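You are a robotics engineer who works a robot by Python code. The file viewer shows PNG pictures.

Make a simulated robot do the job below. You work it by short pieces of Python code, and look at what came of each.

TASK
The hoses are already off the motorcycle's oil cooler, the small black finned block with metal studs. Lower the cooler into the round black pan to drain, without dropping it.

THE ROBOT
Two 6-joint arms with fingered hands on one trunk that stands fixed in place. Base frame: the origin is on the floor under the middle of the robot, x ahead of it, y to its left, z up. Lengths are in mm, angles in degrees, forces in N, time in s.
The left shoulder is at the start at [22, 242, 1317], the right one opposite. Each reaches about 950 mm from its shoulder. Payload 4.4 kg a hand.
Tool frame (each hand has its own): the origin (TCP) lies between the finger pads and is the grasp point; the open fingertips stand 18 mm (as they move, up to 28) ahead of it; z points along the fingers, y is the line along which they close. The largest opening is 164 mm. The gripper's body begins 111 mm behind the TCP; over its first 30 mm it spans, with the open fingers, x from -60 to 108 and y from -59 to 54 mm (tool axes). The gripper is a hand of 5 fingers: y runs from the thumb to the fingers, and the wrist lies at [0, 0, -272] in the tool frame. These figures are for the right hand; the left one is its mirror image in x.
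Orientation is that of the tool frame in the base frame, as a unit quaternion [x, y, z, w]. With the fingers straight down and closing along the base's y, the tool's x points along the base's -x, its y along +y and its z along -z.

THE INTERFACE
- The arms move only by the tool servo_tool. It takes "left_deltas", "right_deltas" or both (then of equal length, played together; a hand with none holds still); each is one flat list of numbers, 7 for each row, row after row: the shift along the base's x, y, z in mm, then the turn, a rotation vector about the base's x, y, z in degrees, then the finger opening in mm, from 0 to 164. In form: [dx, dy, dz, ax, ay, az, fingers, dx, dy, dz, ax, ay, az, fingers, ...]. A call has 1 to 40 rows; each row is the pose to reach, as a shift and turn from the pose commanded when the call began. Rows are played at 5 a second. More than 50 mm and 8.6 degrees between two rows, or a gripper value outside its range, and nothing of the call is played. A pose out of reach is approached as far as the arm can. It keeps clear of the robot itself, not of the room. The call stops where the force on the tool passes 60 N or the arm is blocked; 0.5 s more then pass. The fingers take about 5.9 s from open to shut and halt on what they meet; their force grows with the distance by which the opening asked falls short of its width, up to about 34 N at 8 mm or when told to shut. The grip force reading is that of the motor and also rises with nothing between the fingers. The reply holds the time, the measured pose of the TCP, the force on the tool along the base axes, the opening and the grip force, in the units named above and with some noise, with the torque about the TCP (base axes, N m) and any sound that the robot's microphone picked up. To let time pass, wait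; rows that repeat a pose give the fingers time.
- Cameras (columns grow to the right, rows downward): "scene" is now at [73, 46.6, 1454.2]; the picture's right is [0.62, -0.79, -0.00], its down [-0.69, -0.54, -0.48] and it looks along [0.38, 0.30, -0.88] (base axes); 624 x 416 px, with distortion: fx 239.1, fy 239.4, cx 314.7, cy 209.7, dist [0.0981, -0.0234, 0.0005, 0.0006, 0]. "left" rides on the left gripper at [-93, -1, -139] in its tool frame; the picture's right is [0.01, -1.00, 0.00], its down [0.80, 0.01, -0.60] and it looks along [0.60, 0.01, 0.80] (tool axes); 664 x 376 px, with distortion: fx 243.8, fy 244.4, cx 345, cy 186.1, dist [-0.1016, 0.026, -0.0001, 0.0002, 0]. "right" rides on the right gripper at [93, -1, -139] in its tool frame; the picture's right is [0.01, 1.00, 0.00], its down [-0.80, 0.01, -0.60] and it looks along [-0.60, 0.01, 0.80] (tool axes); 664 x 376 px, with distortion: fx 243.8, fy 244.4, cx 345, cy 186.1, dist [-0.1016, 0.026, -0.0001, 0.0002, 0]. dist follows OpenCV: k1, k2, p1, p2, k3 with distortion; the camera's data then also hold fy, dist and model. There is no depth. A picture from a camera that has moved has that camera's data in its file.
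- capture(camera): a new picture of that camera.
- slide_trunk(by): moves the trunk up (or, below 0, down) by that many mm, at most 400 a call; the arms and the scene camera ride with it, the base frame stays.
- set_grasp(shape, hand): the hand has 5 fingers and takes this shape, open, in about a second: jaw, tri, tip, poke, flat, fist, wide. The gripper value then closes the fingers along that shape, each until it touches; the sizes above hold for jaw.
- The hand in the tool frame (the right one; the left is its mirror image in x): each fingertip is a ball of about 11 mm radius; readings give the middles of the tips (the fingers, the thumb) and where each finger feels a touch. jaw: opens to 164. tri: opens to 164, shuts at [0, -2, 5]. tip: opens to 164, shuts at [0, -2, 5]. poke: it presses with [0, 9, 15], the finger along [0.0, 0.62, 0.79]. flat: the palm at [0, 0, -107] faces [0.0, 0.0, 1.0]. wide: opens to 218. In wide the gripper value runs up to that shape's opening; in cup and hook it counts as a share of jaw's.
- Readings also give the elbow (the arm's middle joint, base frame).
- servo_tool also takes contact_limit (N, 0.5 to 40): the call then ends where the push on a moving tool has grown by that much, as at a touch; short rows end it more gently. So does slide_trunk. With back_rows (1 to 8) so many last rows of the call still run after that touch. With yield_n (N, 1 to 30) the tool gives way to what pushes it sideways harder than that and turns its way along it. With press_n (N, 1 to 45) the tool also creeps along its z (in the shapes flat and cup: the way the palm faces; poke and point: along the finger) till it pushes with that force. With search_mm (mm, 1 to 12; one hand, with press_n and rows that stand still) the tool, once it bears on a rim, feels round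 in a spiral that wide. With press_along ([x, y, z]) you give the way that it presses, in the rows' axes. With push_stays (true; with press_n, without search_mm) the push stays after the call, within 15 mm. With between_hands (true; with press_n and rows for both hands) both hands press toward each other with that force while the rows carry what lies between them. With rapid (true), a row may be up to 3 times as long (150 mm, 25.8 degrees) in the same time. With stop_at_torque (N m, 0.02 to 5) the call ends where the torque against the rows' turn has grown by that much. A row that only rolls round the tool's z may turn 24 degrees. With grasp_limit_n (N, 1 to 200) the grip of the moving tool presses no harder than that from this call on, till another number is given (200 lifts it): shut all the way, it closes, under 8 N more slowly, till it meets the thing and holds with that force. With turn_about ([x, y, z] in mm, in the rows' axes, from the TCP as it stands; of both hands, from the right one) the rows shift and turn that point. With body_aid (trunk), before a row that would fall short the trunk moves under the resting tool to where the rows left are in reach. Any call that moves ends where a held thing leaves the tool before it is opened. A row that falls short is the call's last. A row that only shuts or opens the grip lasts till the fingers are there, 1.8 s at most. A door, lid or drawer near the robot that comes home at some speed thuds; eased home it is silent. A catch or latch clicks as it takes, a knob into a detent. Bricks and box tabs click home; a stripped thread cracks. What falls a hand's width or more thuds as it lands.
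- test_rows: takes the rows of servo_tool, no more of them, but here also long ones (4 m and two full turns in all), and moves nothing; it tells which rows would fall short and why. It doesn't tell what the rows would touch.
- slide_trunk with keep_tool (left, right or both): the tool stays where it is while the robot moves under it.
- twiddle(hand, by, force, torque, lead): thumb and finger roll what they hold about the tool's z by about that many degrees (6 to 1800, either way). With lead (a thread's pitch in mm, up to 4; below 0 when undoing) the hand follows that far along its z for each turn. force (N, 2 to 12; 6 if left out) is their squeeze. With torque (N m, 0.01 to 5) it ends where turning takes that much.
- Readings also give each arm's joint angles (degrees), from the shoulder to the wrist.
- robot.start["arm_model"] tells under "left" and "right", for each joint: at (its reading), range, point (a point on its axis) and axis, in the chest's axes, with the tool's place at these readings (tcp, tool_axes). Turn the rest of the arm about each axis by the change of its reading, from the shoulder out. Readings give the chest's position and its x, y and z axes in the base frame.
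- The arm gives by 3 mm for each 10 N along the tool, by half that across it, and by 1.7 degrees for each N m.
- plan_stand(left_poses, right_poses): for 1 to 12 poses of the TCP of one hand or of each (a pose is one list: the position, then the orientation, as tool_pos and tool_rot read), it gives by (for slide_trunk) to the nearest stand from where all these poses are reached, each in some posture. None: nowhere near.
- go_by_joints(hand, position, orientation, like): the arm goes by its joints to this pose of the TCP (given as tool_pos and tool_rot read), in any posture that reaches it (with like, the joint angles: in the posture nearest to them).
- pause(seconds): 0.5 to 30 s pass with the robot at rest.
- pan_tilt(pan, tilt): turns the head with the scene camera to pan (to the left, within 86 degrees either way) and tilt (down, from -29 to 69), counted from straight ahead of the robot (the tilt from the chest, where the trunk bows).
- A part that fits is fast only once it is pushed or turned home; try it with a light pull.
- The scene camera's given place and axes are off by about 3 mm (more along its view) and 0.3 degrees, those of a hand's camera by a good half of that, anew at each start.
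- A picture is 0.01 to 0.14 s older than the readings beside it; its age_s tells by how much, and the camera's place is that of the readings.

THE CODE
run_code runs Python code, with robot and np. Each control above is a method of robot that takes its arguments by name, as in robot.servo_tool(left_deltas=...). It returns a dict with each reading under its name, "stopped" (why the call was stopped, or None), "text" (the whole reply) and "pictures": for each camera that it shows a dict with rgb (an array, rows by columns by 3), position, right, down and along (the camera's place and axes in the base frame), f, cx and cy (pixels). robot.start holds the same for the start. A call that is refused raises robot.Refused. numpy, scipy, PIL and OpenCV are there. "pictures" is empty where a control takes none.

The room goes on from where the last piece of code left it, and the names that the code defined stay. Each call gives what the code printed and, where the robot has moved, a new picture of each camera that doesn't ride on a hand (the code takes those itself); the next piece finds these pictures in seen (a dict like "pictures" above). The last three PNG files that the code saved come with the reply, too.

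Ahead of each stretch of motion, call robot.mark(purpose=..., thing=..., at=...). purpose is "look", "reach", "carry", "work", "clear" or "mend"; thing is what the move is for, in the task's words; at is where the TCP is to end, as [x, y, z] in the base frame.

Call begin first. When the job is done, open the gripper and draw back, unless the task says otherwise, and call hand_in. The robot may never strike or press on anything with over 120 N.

Request:
begin()

```text
The code runs in /workdir/runs/start0.
t: 0.0
left_tool_pos: [323.1, 406.1, 1024.6]
left_tool_rot: [0.0, 1.0, -0.001, -0.003]
left_contact_force: [0.1, -0.5, 0.2]
left_wrist_torque: [0.0, 0.02, 0.03]
left_width: 164.2
left_grasp_force: 0.1
left_shape: jaw
left_fingertips: [[-42.7, 92.9, 6.3], [-14.5, 92.9, 5.2], [13.6, 92.8, 5.6], [43.0, 92.6, 5.1], [-0.7, -96.8, 2.6]]
left_joint angles: [-0.7, 86.4, 0.0, 131.7, -93.6, 91.6, -48.5]
left_elbow: [50.7, 595.9, 1292.2]
right_tool_pos: [664.8, 45.3, 1020.2]
right_tool_rot: [0.001, 1.0, -0.001, 0.0]
right_contact_force: [-0.1, 0.4, -1.4]
right_wrist_torque: [0.03, -0.02, 0.02]
right_width: 164.1
right_grasp_force: 0.0
right_shape: jaw
right_fingertips: [[43.3, 93.4, 7.2], [14.0, 92.9, 6.6], [-14.2, 92.7, 6.3], [-43.1, 93.3, 7.6], [0.0, -96.7, 4.2]]
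right_joint angles: [80.2, -7.6, 0.0, 27.7, 11.6, -100.7, -62.7]
right_elbow: [365.5, -102.4, 1265.5]
trunk travel left (down, up): [-569.0, 173.0]
chest position: [9.9, 5.1, 1316.7]
chest axes: [[0.9999, 0.0, -0.0134], [0.0, 1.0, -0.004], [0.0134, 0.004, 0.9999]]
head pan, tilt: [38.3, 60.8]
at 0 s; pictures: scene
```

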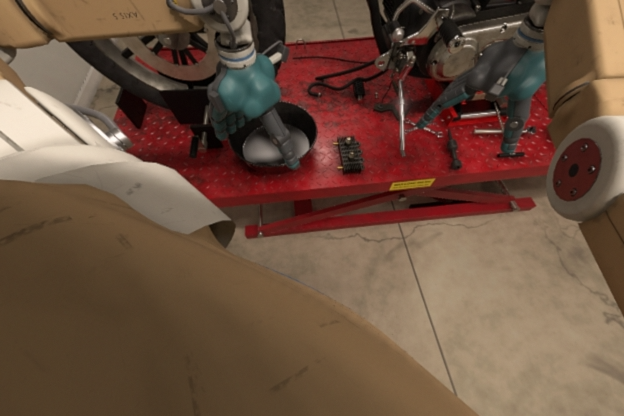

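```python
from PIL import Image
import cv2
print(robot.start.keys())
print(robot.start['arm_model'])
P={}
for c in ['scene','left','right']:
    r=robot.capture(camera=c)
    p=r['pictures'][c]; P[c]=p
    print(c,{k:v for k,v in p.items() if k!='rgb'})
    im=Image.fromarray(p['rgb']); im=im.resize((im.width*2,im.height*2),Image.LANCZOS); im.save(c+'.png')
```

```text
dict_keys(['stopped', 'text', 't', 'left_tool_pos', 'left_tool_rot', 'left_contact_force', 'left_wrist_torque', 'left_width', 'left_grasp_force', 'left_shape', 'left_fingertips', 'left_joint angles', 'left_elbow', 'right_tool_pos', 'right_tool_rot', 'right_contact_force', 'right_wrist_torque', 'right_width', 'right_grasp_force', 'right_shape', 'right_fingertips', 'right_joint angles', 'right_elbow', 'trunk travel left (down, up)', 'chest position', 'chest axes', 'head pan, tilt', 'pictures', 'arm_model'])
{'left': {'at': [-0.66, 86.41, 0.0, 131.74, -93.6, 91.55, -48.55], 'range': [[-66.0, 170.0], [-23.0, 147.0], [0.0, 0.0], [2.0, 144.0], [-164.0, 164.0], [-115.0, 115.0], [-172.0, 172.0]], 'point': [[12.1, 165.1, 1.8], [11.9, 237.1, 2.1], [11.5, 343.0, -4.2], [41.4, 590.2, -18.8], [140.0, 544.1, -16.6], [306.2, 397.2, -8.8], [307.1, 397.5, -63.8]], 'axis': [[0.0018, -0.9541, -0.2993], [1.0, 0.0035, -0.0051], [0.0, 0.0, 0.0], [-0.0049, -0.0586, -0.9983], [-0.7487, 0.662, -0.0352], [0.6619, 0.7494, 0.0157], [-0.0164, -0.0064, 0.9998]], 'slides': [False, False, False, False, False, False, False], 'tcp': [310.7, 398.9, -280.7], 'tool_axes': [[-0.9999, 0.0001, -0.0164], [0.0, 1.0, 0.0064], [0.0164, 0.0064, -0.9998]]}, 'right': {'at': [80.18, -7.55, 0.0, 27.73, 11.58, -100.74, -62.67], 'range': [[-66.0, 170.0], [-23.0, 147.0], [0.0, 0.0], [2.0, 144.0], [-164.0, 164.0], [-115.0, 115.0], [-172.0, 172.0]], 'point':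 [[12.2, -175.7, 0.4], [33.0, -242.5, 17.1], [128.1, -204.8, -11.0], [355.1, -108.1, -47.5], [454.4, -64.0, -55.7], [647.5, 35.4, -10.3], [648.5, 35.8, -65.2]], 'axis': [[-0.0017, -0.9565, 0.2917], [-0.165, -0.2874, -0.9435], [0.0, 0.0, 0.0], [0.4112, -0.8895, 0.1991], [0.8703, 0.4481, 0.2046], [0.4573, -0.8893, 0.0026], [0.0177, 0.0062, -0.9998]], 'slides': [False, False, False, False, False, False, False], 'tcp': [652.3, 37.1, -282.2], 'tool_axes': [[-0.9998, 0.002, -0.0177], [0.0019, 1.0, 0.0062], [0.0177, 0.0062, -0.9998]]}}
scene {'position': array([  73. ,   46.6, 1454.2]), 'right': array([ 6.195e-01, -7.850e-01, -5.000e-04]), 'down': array([-0.688 , -0.5427, -0.4817]), 'along': array([ 0.3778,  0.2988, -0.8763]), 'f': 239.1, 'cx': 314.7, 'cy': 209.7, 'fy': 239.4, 'dist': array([ 0.0981, -0.0234,  0.0005,  0.0006,  0.    ]), 'model': 'radial', 'age_s': 0.086}
left {'position': array([ 415.4,  405.8, 1163.2]), 'right': array([-0.0121, -0.9999,  0.0025]), 'down': array([-0.7987,  0.0112,  0.6016]), 'along': array([-0.6016,  0.0053, -0.7988]), 'f': 243.8, 'cx': 345.0, 'cy': 186.1, 'fy': 244.4, 'dist': array([-1.016e-01,  2.600e-02, -1.000e-04,  2.000e-04,  0.000e+00]), 'model': 'radial', 'age_s': 0.109}
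right {'position': array([ 573.1,   45.3, 1158.3]), 'right': array([-0.0105,  0.9999, -0.0013]), 'down': array([0.8014, 0.0092, 0.5981]), 'along': array([ 0.598 ,  0.0052, -0.8014]), 'f': 243.8, 'cx': 345.0, 'cy': 186.1, 'fy': 244.4, 'dist': array([-1.016e-01,  2.600e-02, -1.000e-04,  2.000e-04,  0.000e+00]), 'model': 'radial', 'age_s': 0.102}
at 0 s; pictures: scene.png, left.png, right.png
```

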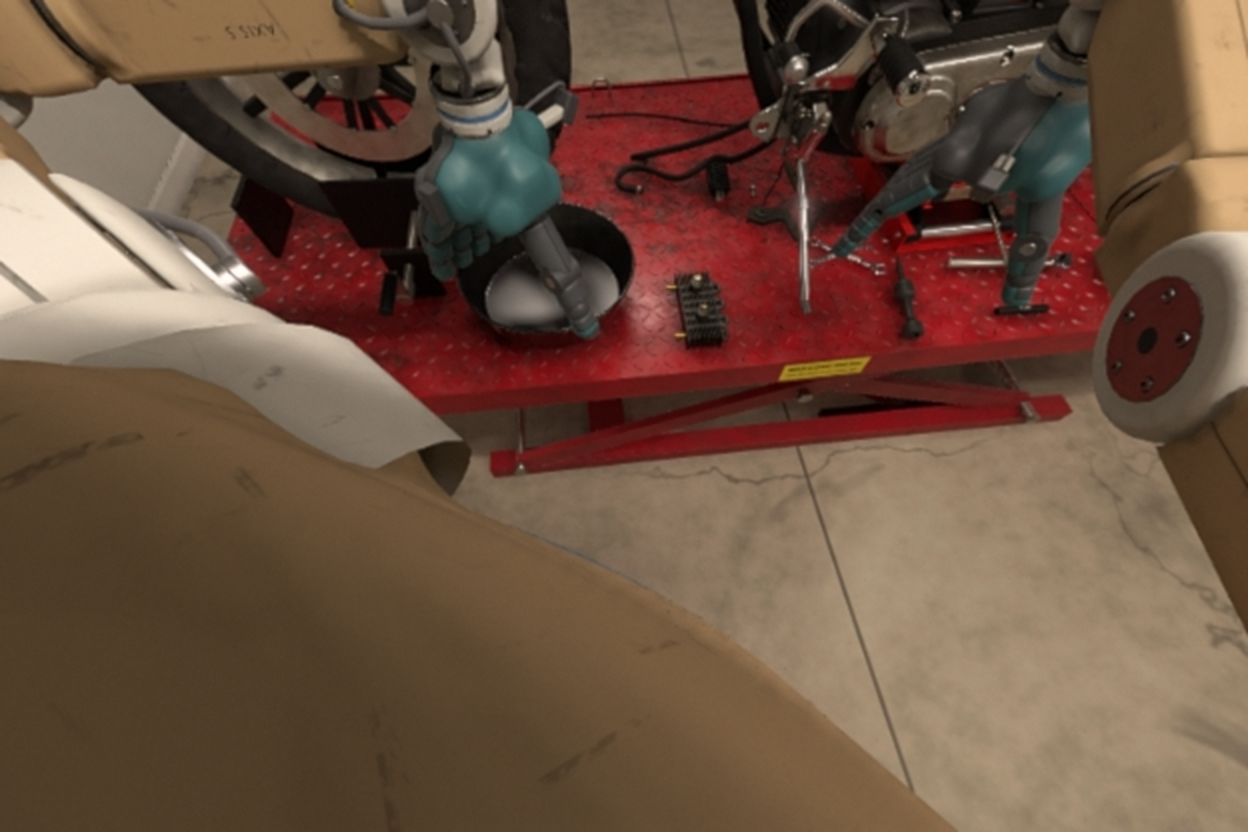

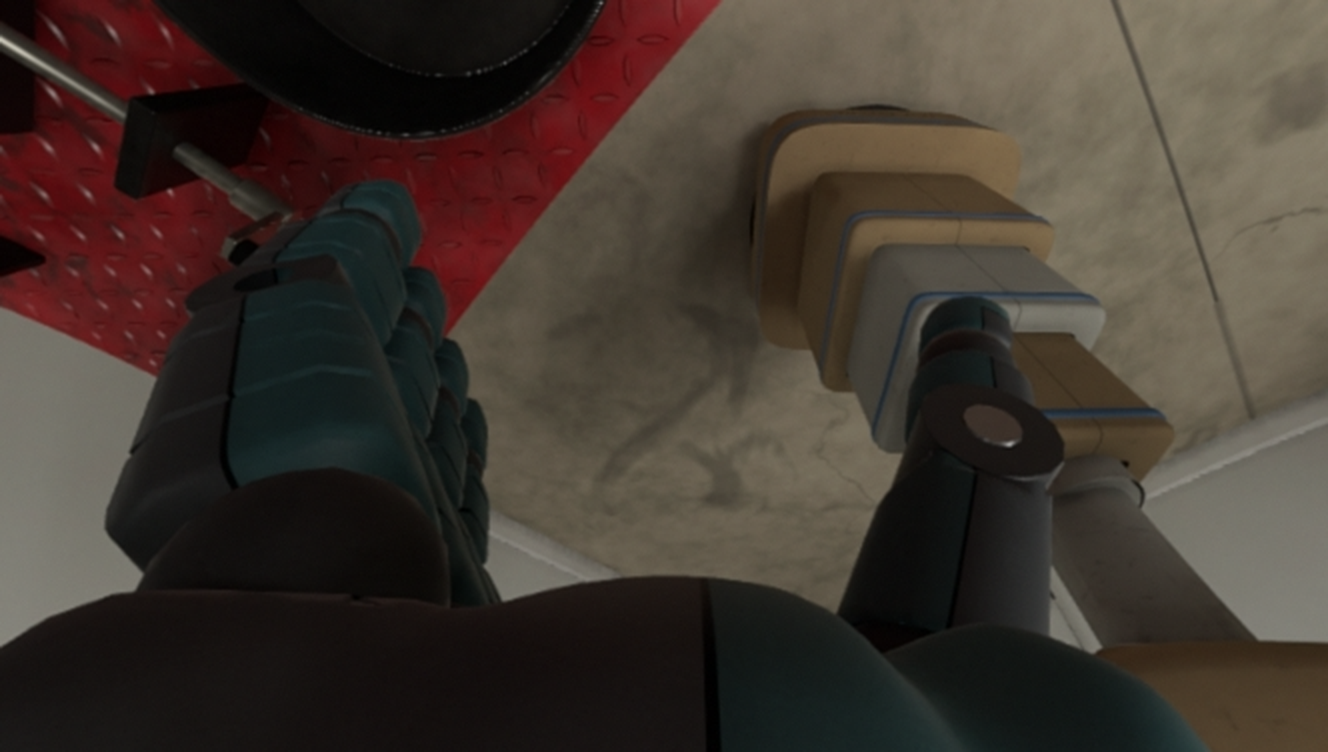

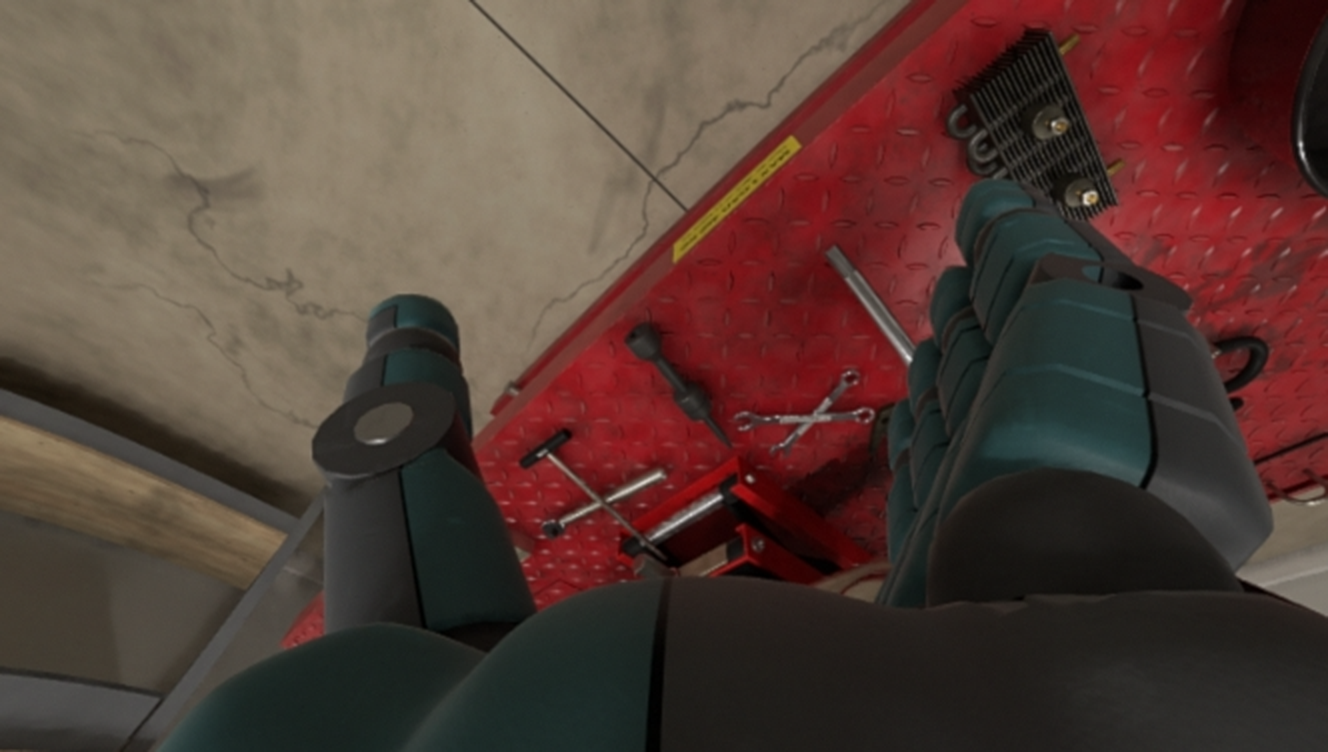

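```python
def crop(p,box,s,name):
    im=Image.fromarray(p['rgb']).crop(box)
    a=np.asarray(im).astype(float)/255
    a=(a**0.7*255).astype(np.uint8)
    im=Image.fromarray(a).resize((im.width*s,im.height*s),Image.BICUBIC); im.save(name)
crop(P['scene'],(320,120,380,185),14,'a.png')
crop(P['right'],(460,0,580,125),8,'b.png')
crop(P['scene'],(215,85,335,185),9,'c.png')
```

```text
at 0 s; pictures: a.png, b.png, c.png
```

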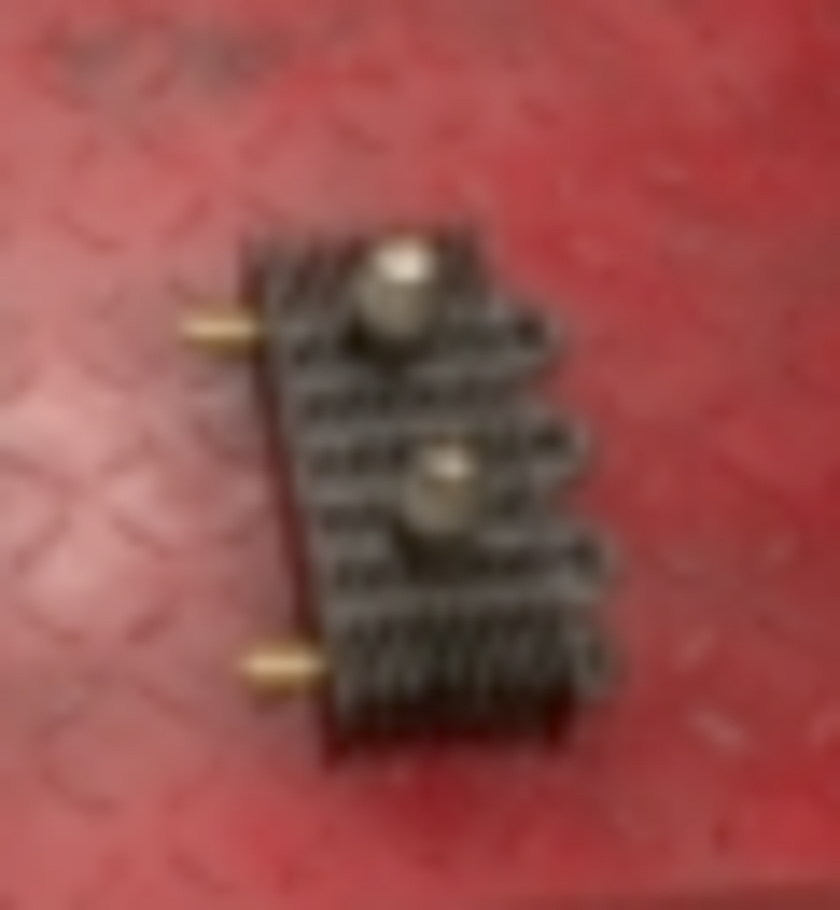

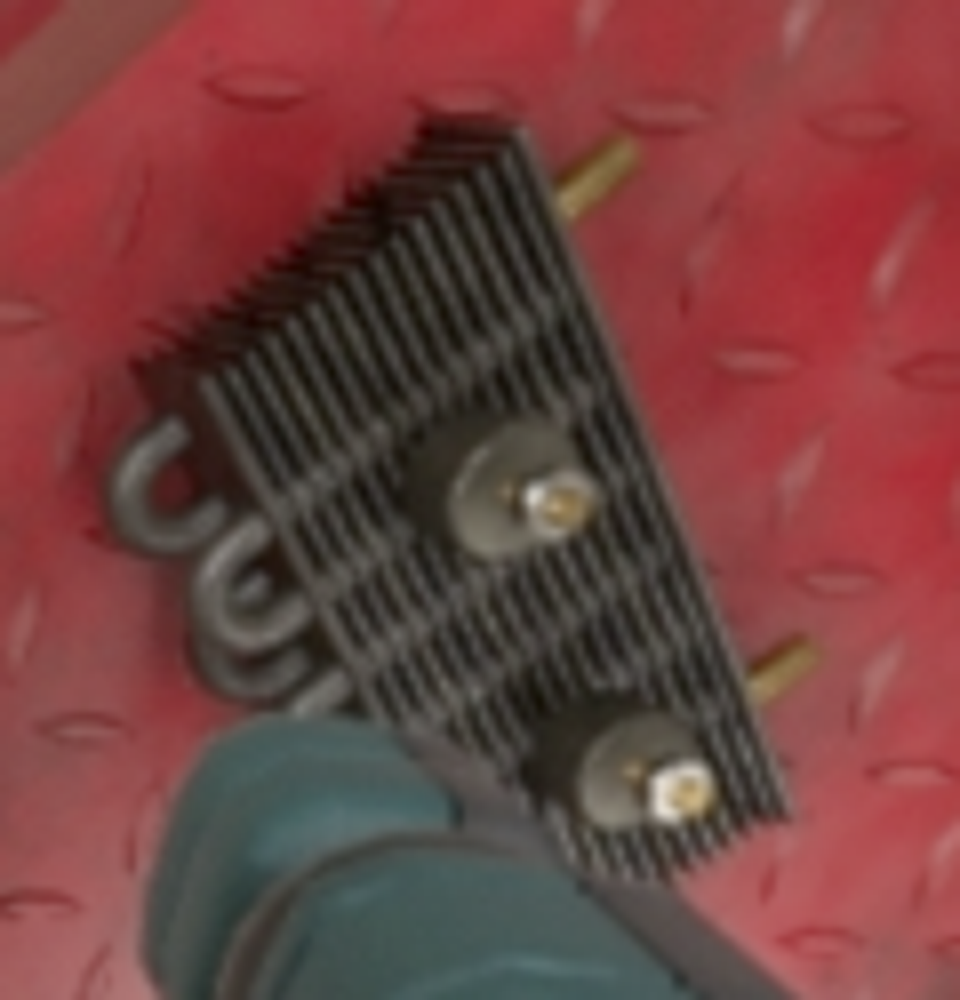

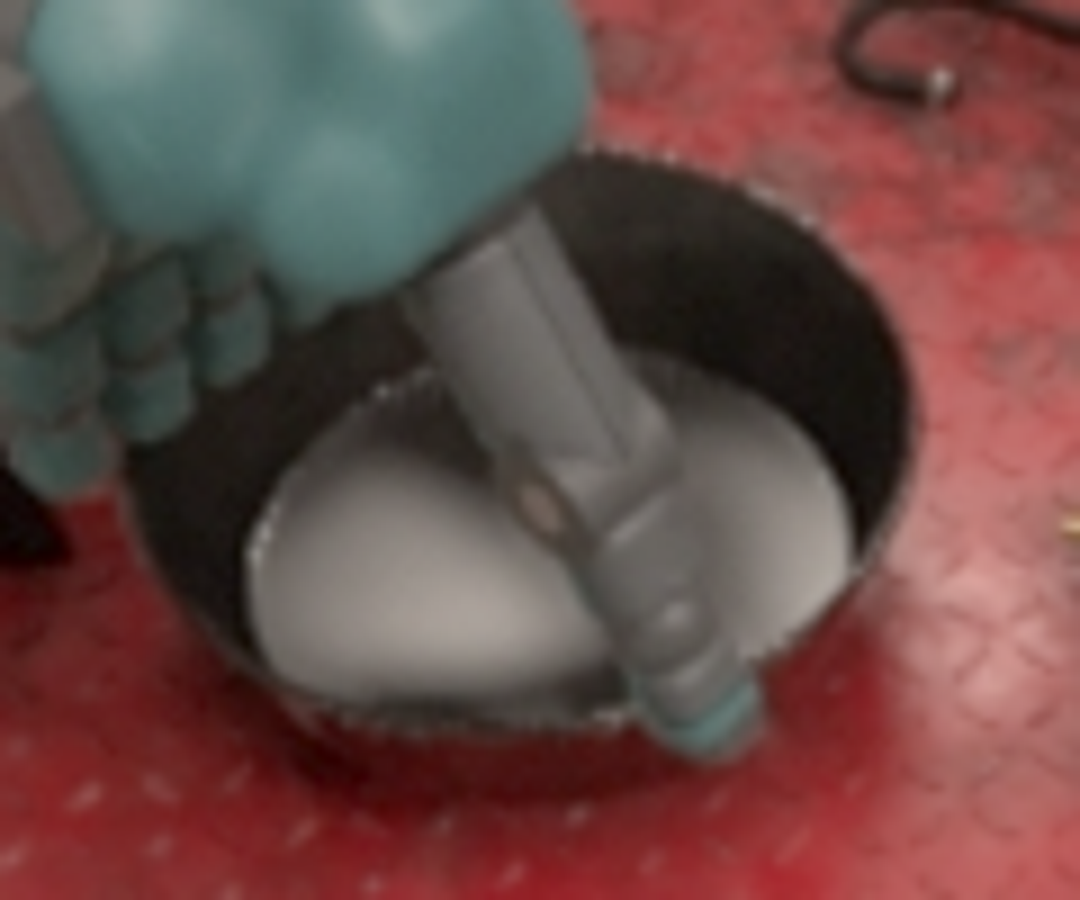

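```python
def ray(p,u,v):
    K=np.array([[p['f'],0,p['cx']],[0,p['fy'],p['cy']],[0,0,1]])
    x,y=cv2.undistortPointsIter(np.array([[[u,v]]],float),K,p['dist'],None,None,(3,100,1e-9))[0,0]
    d=p['right']*x+p['down']*y+p['along']
    return np.array(p['position'],float),d/np.linalg.norm(d)
def tri(*rays):
    A=np.zeros((3,3));b=np.zeros(3)
    for o,d in rays:
        M=np.eye(3)-np.outer(d,d);A+=M;b+=M@o
    X=np.linalg.solve(A,b)
    return X.round(1),[round(float(np.linalg.norm(np.cross(X-o,d))),1) for o,d in rays]
def onz(p,u,v,z):
    o,d=ray(p,u,v);return (o+d*(z-o[2])/d[2]).round(1)
def proj(p,X):
    X=np.atleast_2d(X).astype(float)-p['position']
    Xc=np.stack([X@p['right'],X@p['down'],X@p['along']],1)
    K=np.array([[p['f'],0,p['cx']],[0,p['fy'],p['cy']],[0,0,1]])
    return cv2.projectPoints(Xc,np.zeros(3),np.zeros(3),K,p['dist'])[0][:,0]
S=lambda x,y:(320+x/14-.5,120+y/14-.5)
Rr=lambda x,y:(460+x/8-.5,y/8-.5)
for n,a,b in [('stud far',(405,262),(685,792)),('stud near',(450,462),(562,508)),('pipe far tip',(182,328),(812,648)),('pipe near tip',(242,665),(632,148)),('pipe far base',(258,328),(752,692)),('pipe near base',(325,665),(560,208)),('corner far left top',(250,235),(790,815))]:
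    print(n,tri(ray(P['scene'],*S(*a)),ray(P['right'],*Rr(*b))))
h=lambda x,y:(x/2-.5,y/2-.5)
for n,a,b in [('label L top',(783,366),(801,147)),('label R top',(870,357),(674,263)),('stand tip',(807,309),(832,250)),('tool end',(912,331),(641,338)),('wrench',(879,270),(742,421))]:
    print(n,tri(ray(P['scene'],*h(*a)),ray(P['right'],*h(*b))))
```

```text
stud far (array([672.7, 359.9, 793.3]), [1.6, 1.6])
stud near (array([623.5, 311.7, 793.1]), [1.4, 1.4])
pipe far tip (array([654.7, 415.8, 746.8]), [3.2, 3.2])
pipe near tip (array([568.7, 332.5, 748. ]), [2.6, 2.6])
pipe far base (array([661.1, 395.8, 756.7]), [1.3, 1.3])
pipe near base (array([577.9, 314.4, 756.4]), [0.1, 0.1])
corner far left top (array([685.8, 416.6, 758.7]), [1.7, 1.7])
label L top (array([662.8, 145.1, 707.5]), [3.3, 3.3])
label R top (array([768.6,  31.7, 718.7]), [1.4, 1.4])
stand tip (array([721.6, 161.1, 798. ]), [3.9, 3.9])
tool end (array([8.311e+02, 2.000e-01, 7.552e+02]), [1.7, 1.7])
wrench (array([962.4, 111.8, 731.5]), [2.9, 2.9])
at 0 s; pictures: none, as the robot has not moved
```

```python
for z in (755,760,765,770):
    print(z,[onz(P['right'],*Rr(*q),z) for q in [(522,128),(203,375),(790,815)]],[onz(P['scene'],*S(*q),z) for q in [(250,235),(478,225)]])
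for z in (715,720,725,730,735):
    print(z,[onz(P['right'],*Rr(*q),z) for q in [(420,122),(132,365)]],[onz(P['scene'],*S(*q),z) for q in [(328,762),(570,742)]])
crop(P['left'],(60,0,330,110),5,'a.png')
crop(P['right'],(590,0,664,125),8,'b.png')
```

```text
755 [array([566.1, 302.8, 755. ]), array([609. , 256.3, 755. ]), array([685.8, 417.9, 755. ])] [array([690.7, 420.2, 755. ]), array([733.2, 371.4, 755. ])]
760 [array([566.2, 299.6, 760. ]), array([608.6, 253.7, 760. ]), array([684.4, 413.3, 760. ])] [array([686.3, 417.5, 760. ]), array([728.5, 369.1, 760. ])]
765 [array([566.3, 296.4, 765. ]), array([608.1, 251.1, 765. ]), array([683. , 408.7, 765. ])] [array([681.9, 414.9, 765. ]), array([723.8, 366.8, 765. ])]
770 [array([566.4, 293.3, 770. ]), array([607.7, 248.5, 770. ]), array([681.6, 404.1, 770. ])] [array([677.5, 412.2, 770. ]), array([719.1, 364.5, 770. ])]
715 [array([565.5, 307.2, 715. ]), array([611.5, 261.5, 715. ])] [array([581.2, 310.5, 715. ]), array([627.3, 262.4, 715. ])]
720 [array([565.6, 304.2, 720. ]), array([611.1, 259.1, 720. ])] [array([577.7, 308.7, 720. ]), array([623.5, 260.9, 720. ])]
725 [array([565.7, 301.3, 725. ]), array([610.7, 256.6, 725. ])] [array([574.3, 307. , 725. ]), array([619.8, 259.5, 725. ])]
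730 [array([565.8, 298.3, 730. ]), array([610.2, 254.2, 730. ])] [array([570.8, 305.2, 730. ]), array([616., 258., 730.])]
735 [array([565.9, 295.4, 735. ]), array([609.8, 251.7, 735. ])] [array([567.4, 303.4, 735. ]), array([612.3, 256.6, 735. ])]
at 0 s; pictures: a.png, b.png
```

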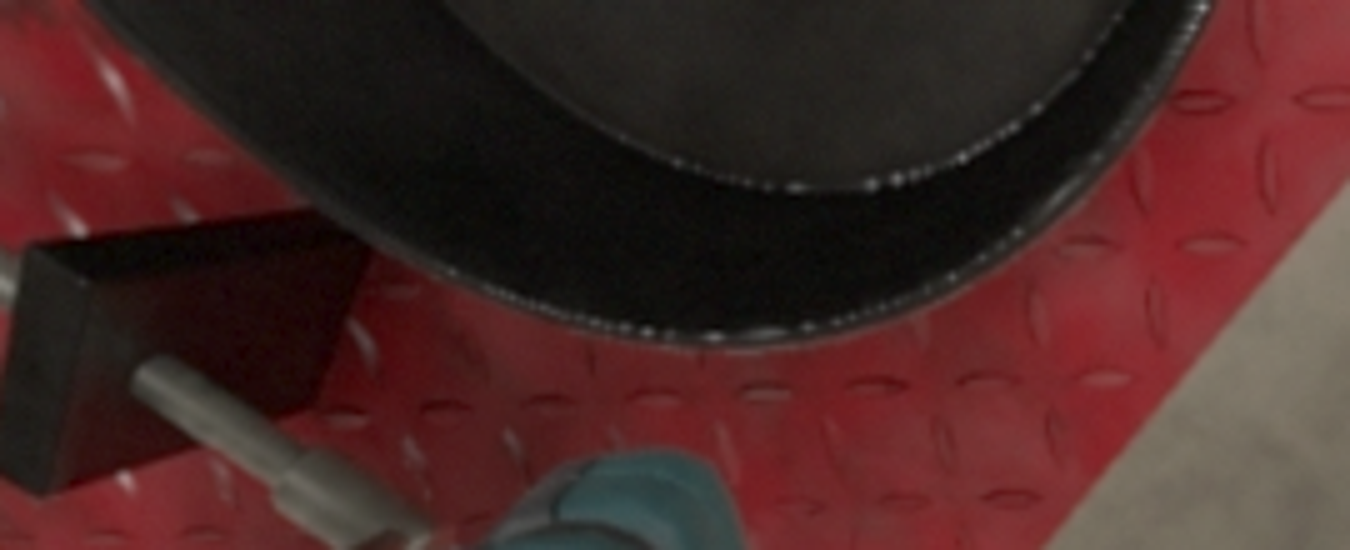

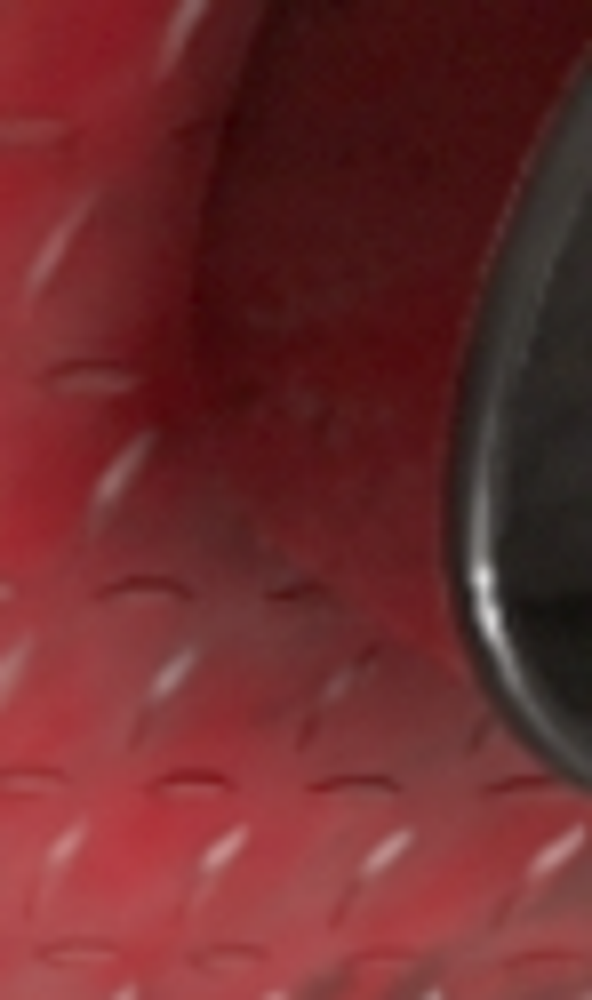

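```python
from scipy.optimize import least_squares
C=lambda x,y:(215+x/9-.5,85+y/9-.5)
L=lambda x,y:(60+x/5-.5,y/5-.5)
R2=lambda x,y:(590+x/8-.5,y/8-.5)
rim=[('scene',C(*q)) for q in [(600,148),(680,160),(760,190),(850,265),(905,360),(918,440),(895,530),(850,595),(790,655),(600,720),(480,733),(380,725),(280,692),(190,620),(135,530)]]
rim+=[('left',L(*q)) for q in [(90,5),(200,115),(300,195),(450,283),(600,337),(730,350),(850,335),(1000,260),(1110,170),(1180,70),(1212,5)]]
rim+=[('right',R2(*q)) for q in [(585,50),(520,180),(470,320),(446,480),(452,610),(490,700),(580,790)]]
def fit(pts,x0):
    def res(x):
        out=[]
        for c,(u,v) in pts:
            o,d=ray(P[c],u,v);X=o+d*(x[2]-o[2])/d[2]
            out.append(np.hypot(*(X[:2]-x[:2]))-x[3])
        return out
    r=least_squares(res,x0);return r.x.round(1),r.fun.round(1)
print(fit(rim,[480,520,820,130]))
bot=[('scene',C(*q)) for q in [(650,350),(740,385),(820,460),(850,540),(430,372),(380,392),(300,465),(255,550),(255,630)]]+[('left',L(*q)) for q in [(445,5),(550,100),(680,163),(800,188),(900,180),(1040,108),(1120,15)]]
print(fit(bot,[480,520,730,110]))
# lift edge
for z in (715,720,725,730,735):
    print(z,[onz(P['left'],*h(*q),z)[:2] for q in [(722,0),(450,333)]],[onz(P['scene'],*h(*q),z)[:2] for q in [(440,397),(783,365),(1090,326)]],[onz(P['right'],*h(*q),z)[:2] for q in [(968,0),(674,264)]])
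```

```text
(array([516.2, 593.2, 808.8, 162.9]), array([ 2.6,  3.7,  2.8, -2.5, -3.6, -1.9, -0.3,  0.1,  3.1, -2.4, -0.7,
        1.4,  2.3, -0.4, -1.1, -1.8, -0.1,  0.1, -0.5, -0.2, -0.4,  0. ,
       -1.2,  0.5,  0.3, -0.1,  3.5,  2.8,  1.7, -0.3, -1.1, -2.4, -3.7]))
(array([517.9, 594.9, 728. , 132.2]), array([ 1.5,  0.1, -1.3, -0.7, -0.7,  1.4, -1. ,  0.9,  2. , -1.3, -0.3,
       -1.7, -1. ,  0. ,  0.9,  1.2]))
715 [array([430.4, 381.1]), array([137.2, 675.2])] [array([218.4, 595.4]), array([659.9, 148.5]), array([1070.6, -241.9])] [array([548.4, 254.9]), array([771.3,  30.2])]
720 [array([430.3, 381.3]), array([140.3, 672.2])] [array([217.4, 591.7]), array([655.9, 147.8]), array([1063.9, -240. ])] [array([548.7, 252.6]), array([769.1,  30.3])]
725 [array([430.1, 381.6]), array([143.4, 669.2])] [array([216.4, 588. ]), array([651.9, 147.1]), array([1057.1, -238. ])] [array([549. , 250.2]), array([766.9,  30.5])]
730 [array([429.9, 381.9]), array([146.5, 666.2])] [array([215.4, 584.3]), array([648. , 146.4]), array([1050.4, -236.1])] [array([549.3, 247.9]), array([764.6,  30.7])]
735 [array([429.8, 382.2]), array([149.6, 663.2])] [array([214.5, 580.6]), array([644. , 145.7]), array([1043.6, -234.1])] [array([549.5, 245.5]), array([762.4,  30.9])]
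at 0 s; pictures: none, as the robot has not moved
```

```python
th=np.radians(44.3)
ev=np.array([np.cos(th),np.sin(th),0]);eu=np.array([-np.sin(th),np.cos(th),0])
c0=np.array([645.5,331.5,0])
uv=lambda X:np.round([(X-c0)@eu,(X-c0)@ev,X[2]],1)
for n,a,b in [('bend1',(610,665),(120,525)),('bend2',(612,562),(205,620))]:
    X,e=tri(ray(P['scene'],*S(*a)),ray(P['right'],*Rr(*b)));print(n,uv(X),e)
for z in (735,755):
    print(z,[uv(onz(P['scene'],*S(*q),z)) for q in [(562,335),(587,447),(612,562),(612,665)]])
    print(z,[uv(onz(P['right'],*Rr(*q),z)) for q in [(120,525),(205,620),(205,675)]])
print('far edge',uv(onz(P['scene'],*h(660,82),722)))
print('tyre bottom',uv(onz(P['scene'],*h(400,215),722)))
for z in (900,1000,1100,1200):
    print(z,'tyre rear',uv(onz(P['scene'],*h(570,40),z)),'peg',uv(onz(P['scene'],*h(905,85),z)),'shift peg',uv(onz(P['scene'],*h(790,65),z)),'frame',uv(onz(P['scene'],*h(740,10),z)),'axle',uv(onz(P['scene'],*h(345,75),z)))
st=robot.start
p0=np.array(st['left_tool_pos'])
for yaw in (44.3,-135.7):
    rows=[]
    for X in [(645.5,331.5,880),(645.5,331.5,750),(645.5,331.5,880),(517,594,880),(517,594,755)]:
        rows+=list(np.array(X)-p0)+[0,0,yaw,120]
    print(robot.test_rows(left_deltas=rows)['text'])
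crop(P['scene'],(220,0,500,180),5,'a.png')
```

```text
bend1 [-47.  -53.  733.5] [2.0, 2.0]
bend2 [-47.4 -34.1 753.3] [1.7, 1.7]
735 [array([-55.5,  66. , 735. ]), array([-54.5,  24.2, 735. ]), array([-53.5, -17.1, 735. ]), array([-46.5, -52. , 735. ])]
735 [array([-48.4, -55.8, 735. ]), array([-43.5, -26.2, 735. ]), array([-48.7, -15.7, 735. ])]
755 [array([-48.4,  47.2, 755. ]), array([-47.6,   6.7, 755. ]), array([-46.5, -33.5, 755. ]), array([-39.8, -67.5, 755. ])]
755 [array([-53.4, -65. , 755. ]), array([-48.7, -36.9, 755. ]), array([-53.6, -26.8, 755. ])]
far edge [-32.9 812.4 722. ]
tyre bottom [602.6 355.  722. ]
900 tyre rear [196.3 640.3 900. ] peg [-449.5  383.6  900. ] shift peg [-249.7  489.6  900. ] frame [-192.  719.  900.] axle [648.  534.4 900. ]
1000 tyre rear [ 196.1  415.  1000. ] peg [-333.   204.5 1000. ] shift peg [-169.3  291.4 1000. ] frame [-122.1  479.3 1000. ] axle [ 566.4  328.2 1000. ]
1100 tyre rear [ 196.1  189.6 1100. ] peg [-216.6   25.5 1100. ] shift peg [ -88.9   93.2 1100. ] frame [ -52.1  239.8 1100. ] axle [ 484.8  121.9 1100. ]
1200 tyre rear [ 196.1  -35.8 1200. ] peg [-100.1 -153.6 1200. ] shift peg [  -8.4 -104.9 1200. ] frame [1.8e+01 2.0e-01 1.2e+03] axle [ 403.3  -84.3 1200. ]
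left hand would fall short: row 1, 2 (row 1: joint 5 at its end (1 is at the shoulder); short by 295.0 mm and 36.0 degrees; another posture of the arm reaches the last pose; with body_aid the robot looks for a place from which the rows are in reach)
left fingertips at the last pose, as now bent (base frame): [[480.0, 691.0, 752.0], [459.0, 671.0, 752.0], [439.0, 651.0, 752.0], [418.0, 631.0, 752.0], [582.0, 525.0, 755.0]]
left hand would fall short: row 1, 2, 3, 4, 5 (row 1: joint 5 at its end (1 is at the shoulder); short by 301.0 mm and 113.0 degrees; another posture of the arm reaches the last pose; with body_aid the robot looks for a place from which the rows are in reach)
left fingertips at the last pose, as now bent (base frame): [[548.0, 498.0, 752.0], [569.0, 518.0, 752.0], [589.0, 538.0, 752.0], [610.0, 558.0, 752.0], [446.0, 664.0, 755.0]]
at 0 s; pictures: scene, a.png
```

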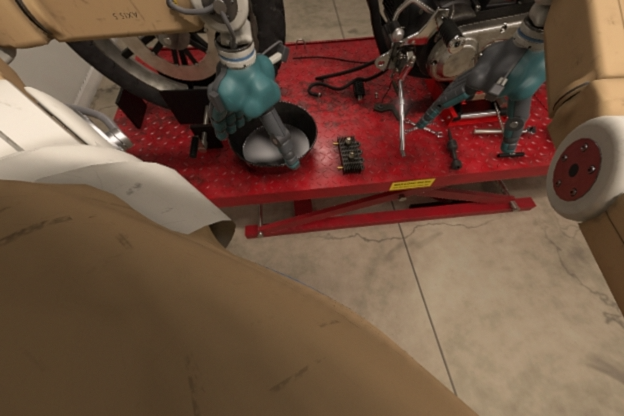

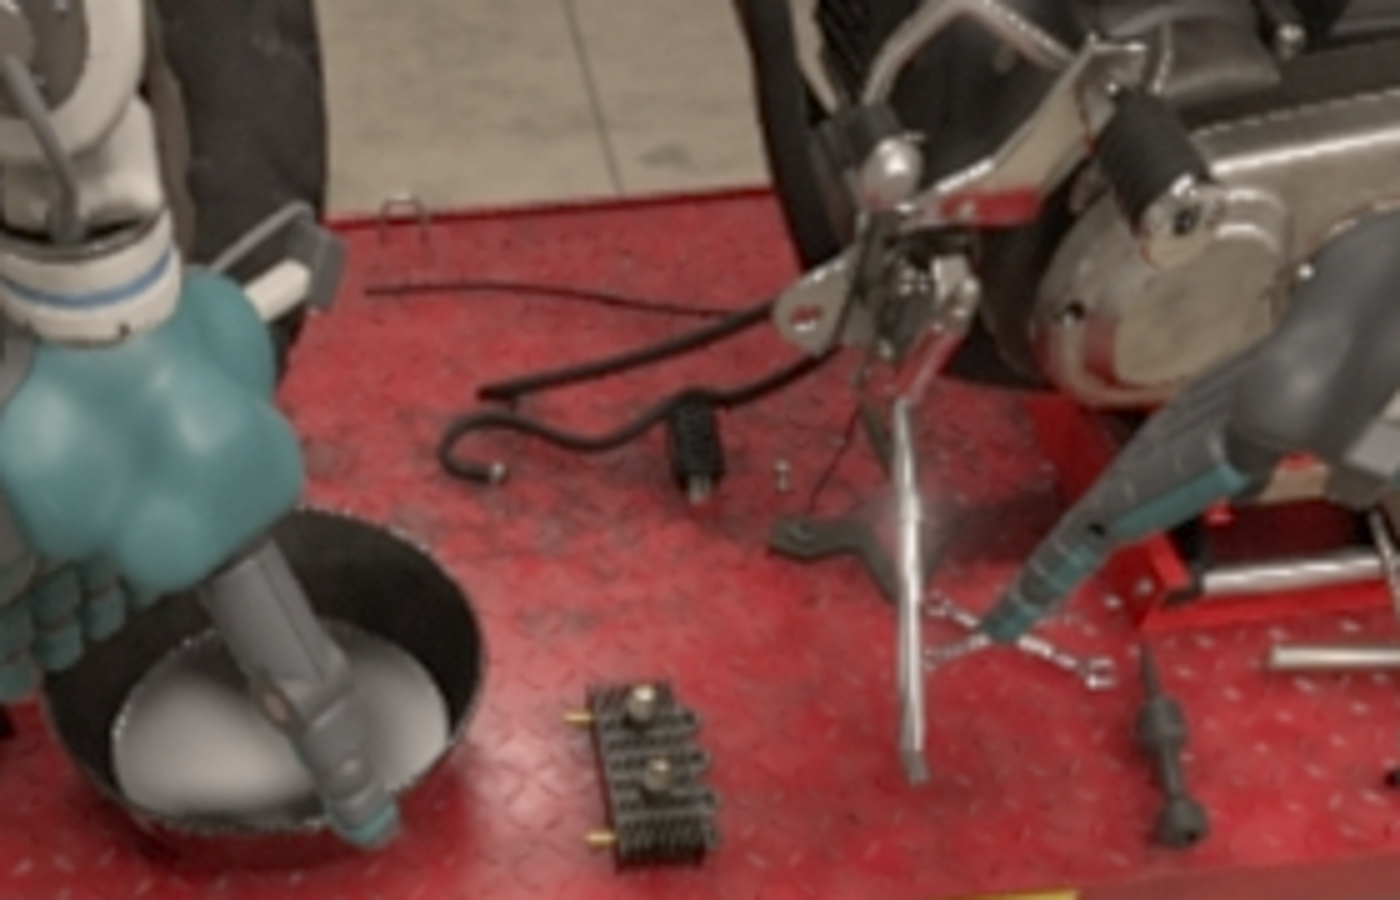

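```python
from scipy.spatial.transform import Rotation as Rot
def fk(side,q,chest=None,axes=None,pts=False):
    m=st['arm_model'][side]
    chest=np.array(st['chest position'] if chest is None else chest);A=np.array(st['chest axes'] if axes is None else axes).T
    R=np.eye(3);t=np.zeros(3);pp=[]
    for i in range(7):
        a=np.array(m['axis'][i]);p=np.array(m['point'][i])
        pp.append(chest+A@(R@p+t))
        if np.linalg.norm(a)<.5: continue
        Ri=Rot.from_rotvec(a/np.linalg.norm(a)*np.radians(q[i]-m['at'][i])).as_matrix()
        t=t+R@(p-Ri@p);R=R@Ri
    X=chest+A@(R@np.array(m['tcp'])+t);T=A@R@np.array(m['tool_axes']).T
    return (X,T,np.array(pp)) if pts else (X,T)
def ik(side,X,T,q0,dz=0,lim=True):
    idx=[0,1,3,4,5,6];rg=np.array(st['arm_model'][side]['range'])[idx]
    ch=np.array(st['chest position'])+[0,0,dz]
    def full(x):
        q=np.zeros(7);q[idx]=x;return q
    def res(x):
        Y,U=fk(side,full(x),ch)
        return np.r_[Y-X,300*Rot.from_matrix(U@T.T).as_rotvec()]
    x0=np.array(q0)[idx]
    r=least_squares(res,np.clip(x0,rg[:,0]+.01,rg[:,1]-.01),bounds=(rg[:,0],rg[:,1])) if lim else least_squares(res,x0)
    return full(r.x),np.linalg.norm(r.fun)
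T0=np.diag([-1.,1,-1])
Tz=lambda yaw:Rot.from_euler('z',yaw,degrees=True).as_matrix()@T0
np.set_printoptions(suppress=True,linewidth=200)
q=np.array(st['left_joint angles'])
print(fk('left',q,pts=True))
G=np.array([645.5,331.5,880])
for s in np.linspace(0,1,11):
    q,e=ik('left',p0+(G-p0)*s,Tz(44.3*s),q,lim=False);print(round(s,1),q.round(1),round(e,1),fk('left',q,pts=True)[2][3].round())
for X in [(645.5,331.5,820),(645.5,331.5,750),(645.5,331.5,860),(580,460,870),(517,594,860),(517,594,755)]:
    q,e=ik('left',np.array(X),Tz(44.3),q,lim=False);print(X,q.round(1),round(e,1),fk('left',q,pts=True)[2][3].round())
```

```text
(array([ 316.51176151,  403.234797  , 1030.03088222]), array([[-1.0000215 , -0.00169267,  0.00163439],
       [-0.00174667,  1.00002299,  0.00282031],
       [-0.00163831,  0.00281593, -0.99994745]]), array([[  22.02291   ,  170.2072    , 1317.67728   ],
       [  21.8121067 ,  242.20835722, 1317.69217678],
       [  21.30105546,  348.08188806, 1310.9565869 ],
       [  50.93995541,  595.22693255, 1294.90607186],
       [ 149.60204023,  549.22529197, 1295.90633363],
       [ 316.02731318,  402.50823587, 1301.9714272 ],
       [ 316.11508978,  402.61131154, 1246.96353439]]))
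0.0 [  0.7  82.3   0.  130.2 -95.8  95.2 -49.8] 0.0 [  55.  592. 1270.]
0.1 [   8.8   64.8    0.   125.5 -106.2  110.9  -48.7] 0.0 [  91.  560. 1174.]
0.2 [  13.9   53.6    0.   120.2 -115.9  118.7  -49.3] 0.0 [ 124.  522. 1123.]
0.3 [  18.    45.4    0.   114.3 -125.   122.4  -50.6] 0.0 [ 153.  486. 1093.]
0.4 [  21.7   39.2    0.   108.  -133.3  123.4  -51.8] 0.0 [ 178.  455. 1077.]
0.5 [  25.2   34.3    0.   101.1 -140.5  122.4  -52.3] 0.0 [ 201.  427. 1069.]
0.6 [  28.8   30.4    0.    93.6 -146.4  120.   -52. ] 0.0 [ 224.  403. 1069.]
0.7 [  32.7   27.2    0.    85.3 -151.1  116.6  -50.9] 0.0 [ 246.  382. 1073.]
0.8 [  36.9   24.7    0.    76.1 -154.9  112.2  -49.2] 0.0 [ 268.  362. 1084.]
0.9 [  41.8   22.6    0.    65.4 -157.8  106.7  -47.1] 0.0 [ 292.  344. 1100.]
1.0 [  47.9   20.9    0.    52.1 -160.    99.8  -44.9] 0.0 [ 319.  325. 1125.]
(645.5, 331.5, 820) [  47.9   19.     0.    42.1 -161.6   90.   -47. ] 0.0 [ 319.  314. 1121.]
(645.5, 331.5, 750) [  57.8   17.1    0.    10.1 -161.5   68.3  -52.5] 1.1 [ 354.  287. 1169.]
(645.5, 331.5, 860) [  47.6   20.3    0.    49.3 -160.6   96.8  -45.6] 0.0 [ 318.  322. 1122.]
(580, 460, 870) [  36.1   34.3    0.    62.1 -148.6  100.7  -50.6] 0.0 [ 257.  416. 1107.]
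(517, 594, 860) [  29.3   47.5    0.    56.6 -137.2   94.   -61.2] 0.0 [ 207.  486. 1132.]
(517, 594, 755) [  33.4   40.4    0.    35.4 -143.1   78.2  -69.7] 0.0 [ 237.  449. 1118.]
at 0 s; pictures: none, as the robot has not moved
```

```python
for dz in (-100,-120):
  for bow,tilt in ((0,0),(60,0),(100,0),(0,15),(40,12)):
    q=np.array(st['left_joint angles']);a=p0+[0,0,dz];G=np.array([645.5,331.5,870]);out=[]
    for s in np.linspace(0,1,15):
        w=np.sin(np.pi*s)
        T=Rot.from_euler('y',-tilt*w,degrees=True).as_matrix()@Tz(44.3*s)
        q,e=ik('left',a+(G-a)*s+np.array([0.22,0.97,0])*bow*w,T,q,dz,lim=False);out.append(q)
    out=np.array(out);print(dz,bow,tilt,'max pitch',out[:,5].max().round(),'min roll',out[:,4].min().round(), 'max step',np.abs(np.diff(out,axis=0)).max(0).round())
  for X in [(645.5,331.5,870),(645.5,331.5,760),(580,460,880),(517,594,870),(517,594,765)]:
    q,e=ik('left',np.array(X),Tz(44.3),q,dz,lim=False);print(X,q.round(1),round(e,1),fk('left',q,np.array(st['chest position'])+[0,0,dz],pts=True)[2][3].round())
```

```text
-100 0 0 max pitch 127.0 min roll -157.0 max step [ 7. 12.  0.  8.  6. 12.  2.]
-100 60 0 max pitch 121.0 min roll -157.0 max step [6. 9. 0. 6. 5. 9. 3.]
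-100 100 0 max pitch 118.0 min roll -157.0 max step [5. 8. 0. 6. 5. 7. 3.]
-100 0 15 max pitch 115.0 min roll -157.0 max step [ 7.  6.  0. 13.  6.  4.  3.]
-100 40 12 max pitch 114.0 min roll -157.0 max step [ 6.  6.  0. 11.  5.  3.  1.]
(645.5, 331.5, 870) [  51.4   24.     0.    60.3 -156.9  111.4  -42.4] 0.0 [ 331.  337. 1049.]
(645.5, 331.5, 760) [  47.6   20.3    0.    49.3 -160.6   96.8  -45.6] 0.0 [ 318.  322. 1022.]
(580, 460, 880) [  40.8   39.9    0.    70.6 -142.8  113.5  -46.3] 0.0 [ 271.  438. 1045.]
(517, 594, 870) [  32.1   55.     0.    66.1 -130.5  105.7  -56.1] 0.0 [ 207.  513. 1073.]
(517, 594, 765) [  29.3   47.9    0.    57.2 -136.9   94.6  -60.9] 0.0 [ 207.  488. 1033.]
-120 0 0 max pitch 128.0 min roll -156.0 max step [ 7. 12.  0.  8.  6. 12.  2.]
-120 60 0 max pitch 122.0 min roll -156.0 max step [6. 9. 0. 6. 5. 9. 3.]
-120 100 0 max pitch 119.0 min roll -156.0 max step [5. 7. 0. 6. 5. 7. 3.]
-120 0 15 max pitch 117.0 min roll -156.0 max step [ 6.  6.  0. 13.  5.  3.  3.]
-120 40 12 max pitch 116.0 min roll -156.0 max step [ 6.  5.  0. 11.  5.  3.  1.]
(645.5, 331.5, 870) [  52.6   24.7    0.    61.3 -156.2  113.6  -41.9] 0.0 [ 335.  340. 1037.]
(645.5, 331.5, 760) [  47.9   20.9    0.    52.1 -160.    99.8  -44.9] 0.0 [ 319.  325. 1005.]
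(580, 460, 880) [  42.1   40.9    0.    71.4 -141.8  115.5  -45.6] 0.0 [ 275.  441. 1033.]
(517, 594, 870) [  33.1   56.2    0.    67.  -129.4  107.7  -55.5] 0.0 [ 209.  517. 1062.]
(517, 594, 765) [  29.5   49.3    0.    59.6 -135.7   96.9  -59.8] 0.0 [ 205.  493. 1020.]
at 0 s; pictures: none, as the robot has not moved
```

```python
def show(r):
    print({k:r[k] for k in r if k in('stopped','t','chest position') or (k.startswith('left') and k not in ('left_shape',))})
    extra=[l for l in r['text'].splitlines() if not l.startswith(('left_','right_','t:','chest','trunk','head'))]
    print(extra)
G=np.array([645.5,331.5,865])
robot.mark(purpose='reach',thing='oil cooler',at=[645.5,331.5,760])
r=robot.slide_trunk(by=-70);show(r);print(r['right_tool_pos'])
a=np.array(r['left_tool_pos']);Ra=Rot.from_quat(r['left_tool_rot'])
rows=[];N=14
for i in range(1,N+1):
    t=i/N;s=t*t*(3-2*t);w=np.sin(np.pi*s)
    T=Rot.from_euler('y',-15*w,degrees=True)*Rot.from_matrix(Tz(44.3*s))
    X=a+(G-a)*s+np.array([0.22,0.97,0])*35*w
    rows+=list(X-a)+list((T*Ra.inv()).as_rotvec(degrees=True))+[164-24*t]
rows=[float(x) for x in rows]
tr=robot.test_rows(left_deltas=rows)['text'];print(tr)
if 'fall short' not in tr:
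    r=robot.servo_tool(left_deltas=rows);show(r)
    P1=robot.capture(camera='left')['pictures']['left']
    crop(P1,(0,0,664,376),2,'a.png')
```

```text
{'stopped': None, 't': 1.4, 'left_tool_pos': [322.0, 407.6, 955.8], 'left_tool_rot': [0.0, 1.0, -0.001, -0.003], 'left_contact_force': [0.0, -0.1, -0.6], 'left_wrist_torque': [-0.01, 0.0, 0.02], 'left_width': 164.2, 'left_grasp_force': 0.0, 'left_fingertips': [[-42.7, 92.9, 6.3], [-14.5, 92.9, 5.2], [13.6, 92.8, 5.6], [43.0, 92.6, 5.1], [-0.7, -96.8, 2.6]], 'left_joint angles': [-1.8, 90.4, 0.0, 132.2, -91.8, 87.7, -48.3], 'left_elbow': [51.6, 592.8, 1244.4], 'chest position': [13.5, 3.8, 1244.9]}
[]
[664.1, 44.9, 950.8]
every row is in reach
left fingertips at the last pose, as now bent (base frame): [[610.0, 427.0, 861.0], [589.0, 407.0, 861.0], [569.0, 387.0, 861.0], [548.0, 367.0, 860.0], [712.0, 261.0, 863.0]]
{'stopped': None, 't': 5.3, 'left_tool_pos': [642.0, 331.0, 866.5], 'left_tool_rot': [-0.377, 0.926, 0.002, 0.003], 'left_contact_force': [-0.2, 0.6, 0.5], 'left_wrist_torque': [0.0, -0.01, -0.02], 'left_width': 140.9, 'left_grasp_force': 0.1, 'left_fingertips': [[-42.4, 81.1, 7.5], [-13.9, 80.9, 7.1], [14.2, 80.8, 6.7], [43.3, 81.2, 7.5], [-0.5, -84.0, 4.0]], 'left_joint angles': [47.8, 23.3, 0.0, 65.0, -157.6, 110.8, -41.4], 'left_elbow': [317.0, 337.2, 1054.6], "left joints allow a turn about the tool's z of": [130.0, -210.0], 'chest position': [15.9, 4.3, 1243.9]}
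["left joints allow a turn about the tool's z of: [130.0, -210.0]"]
at 5 s; pictures: scene, a.png
```

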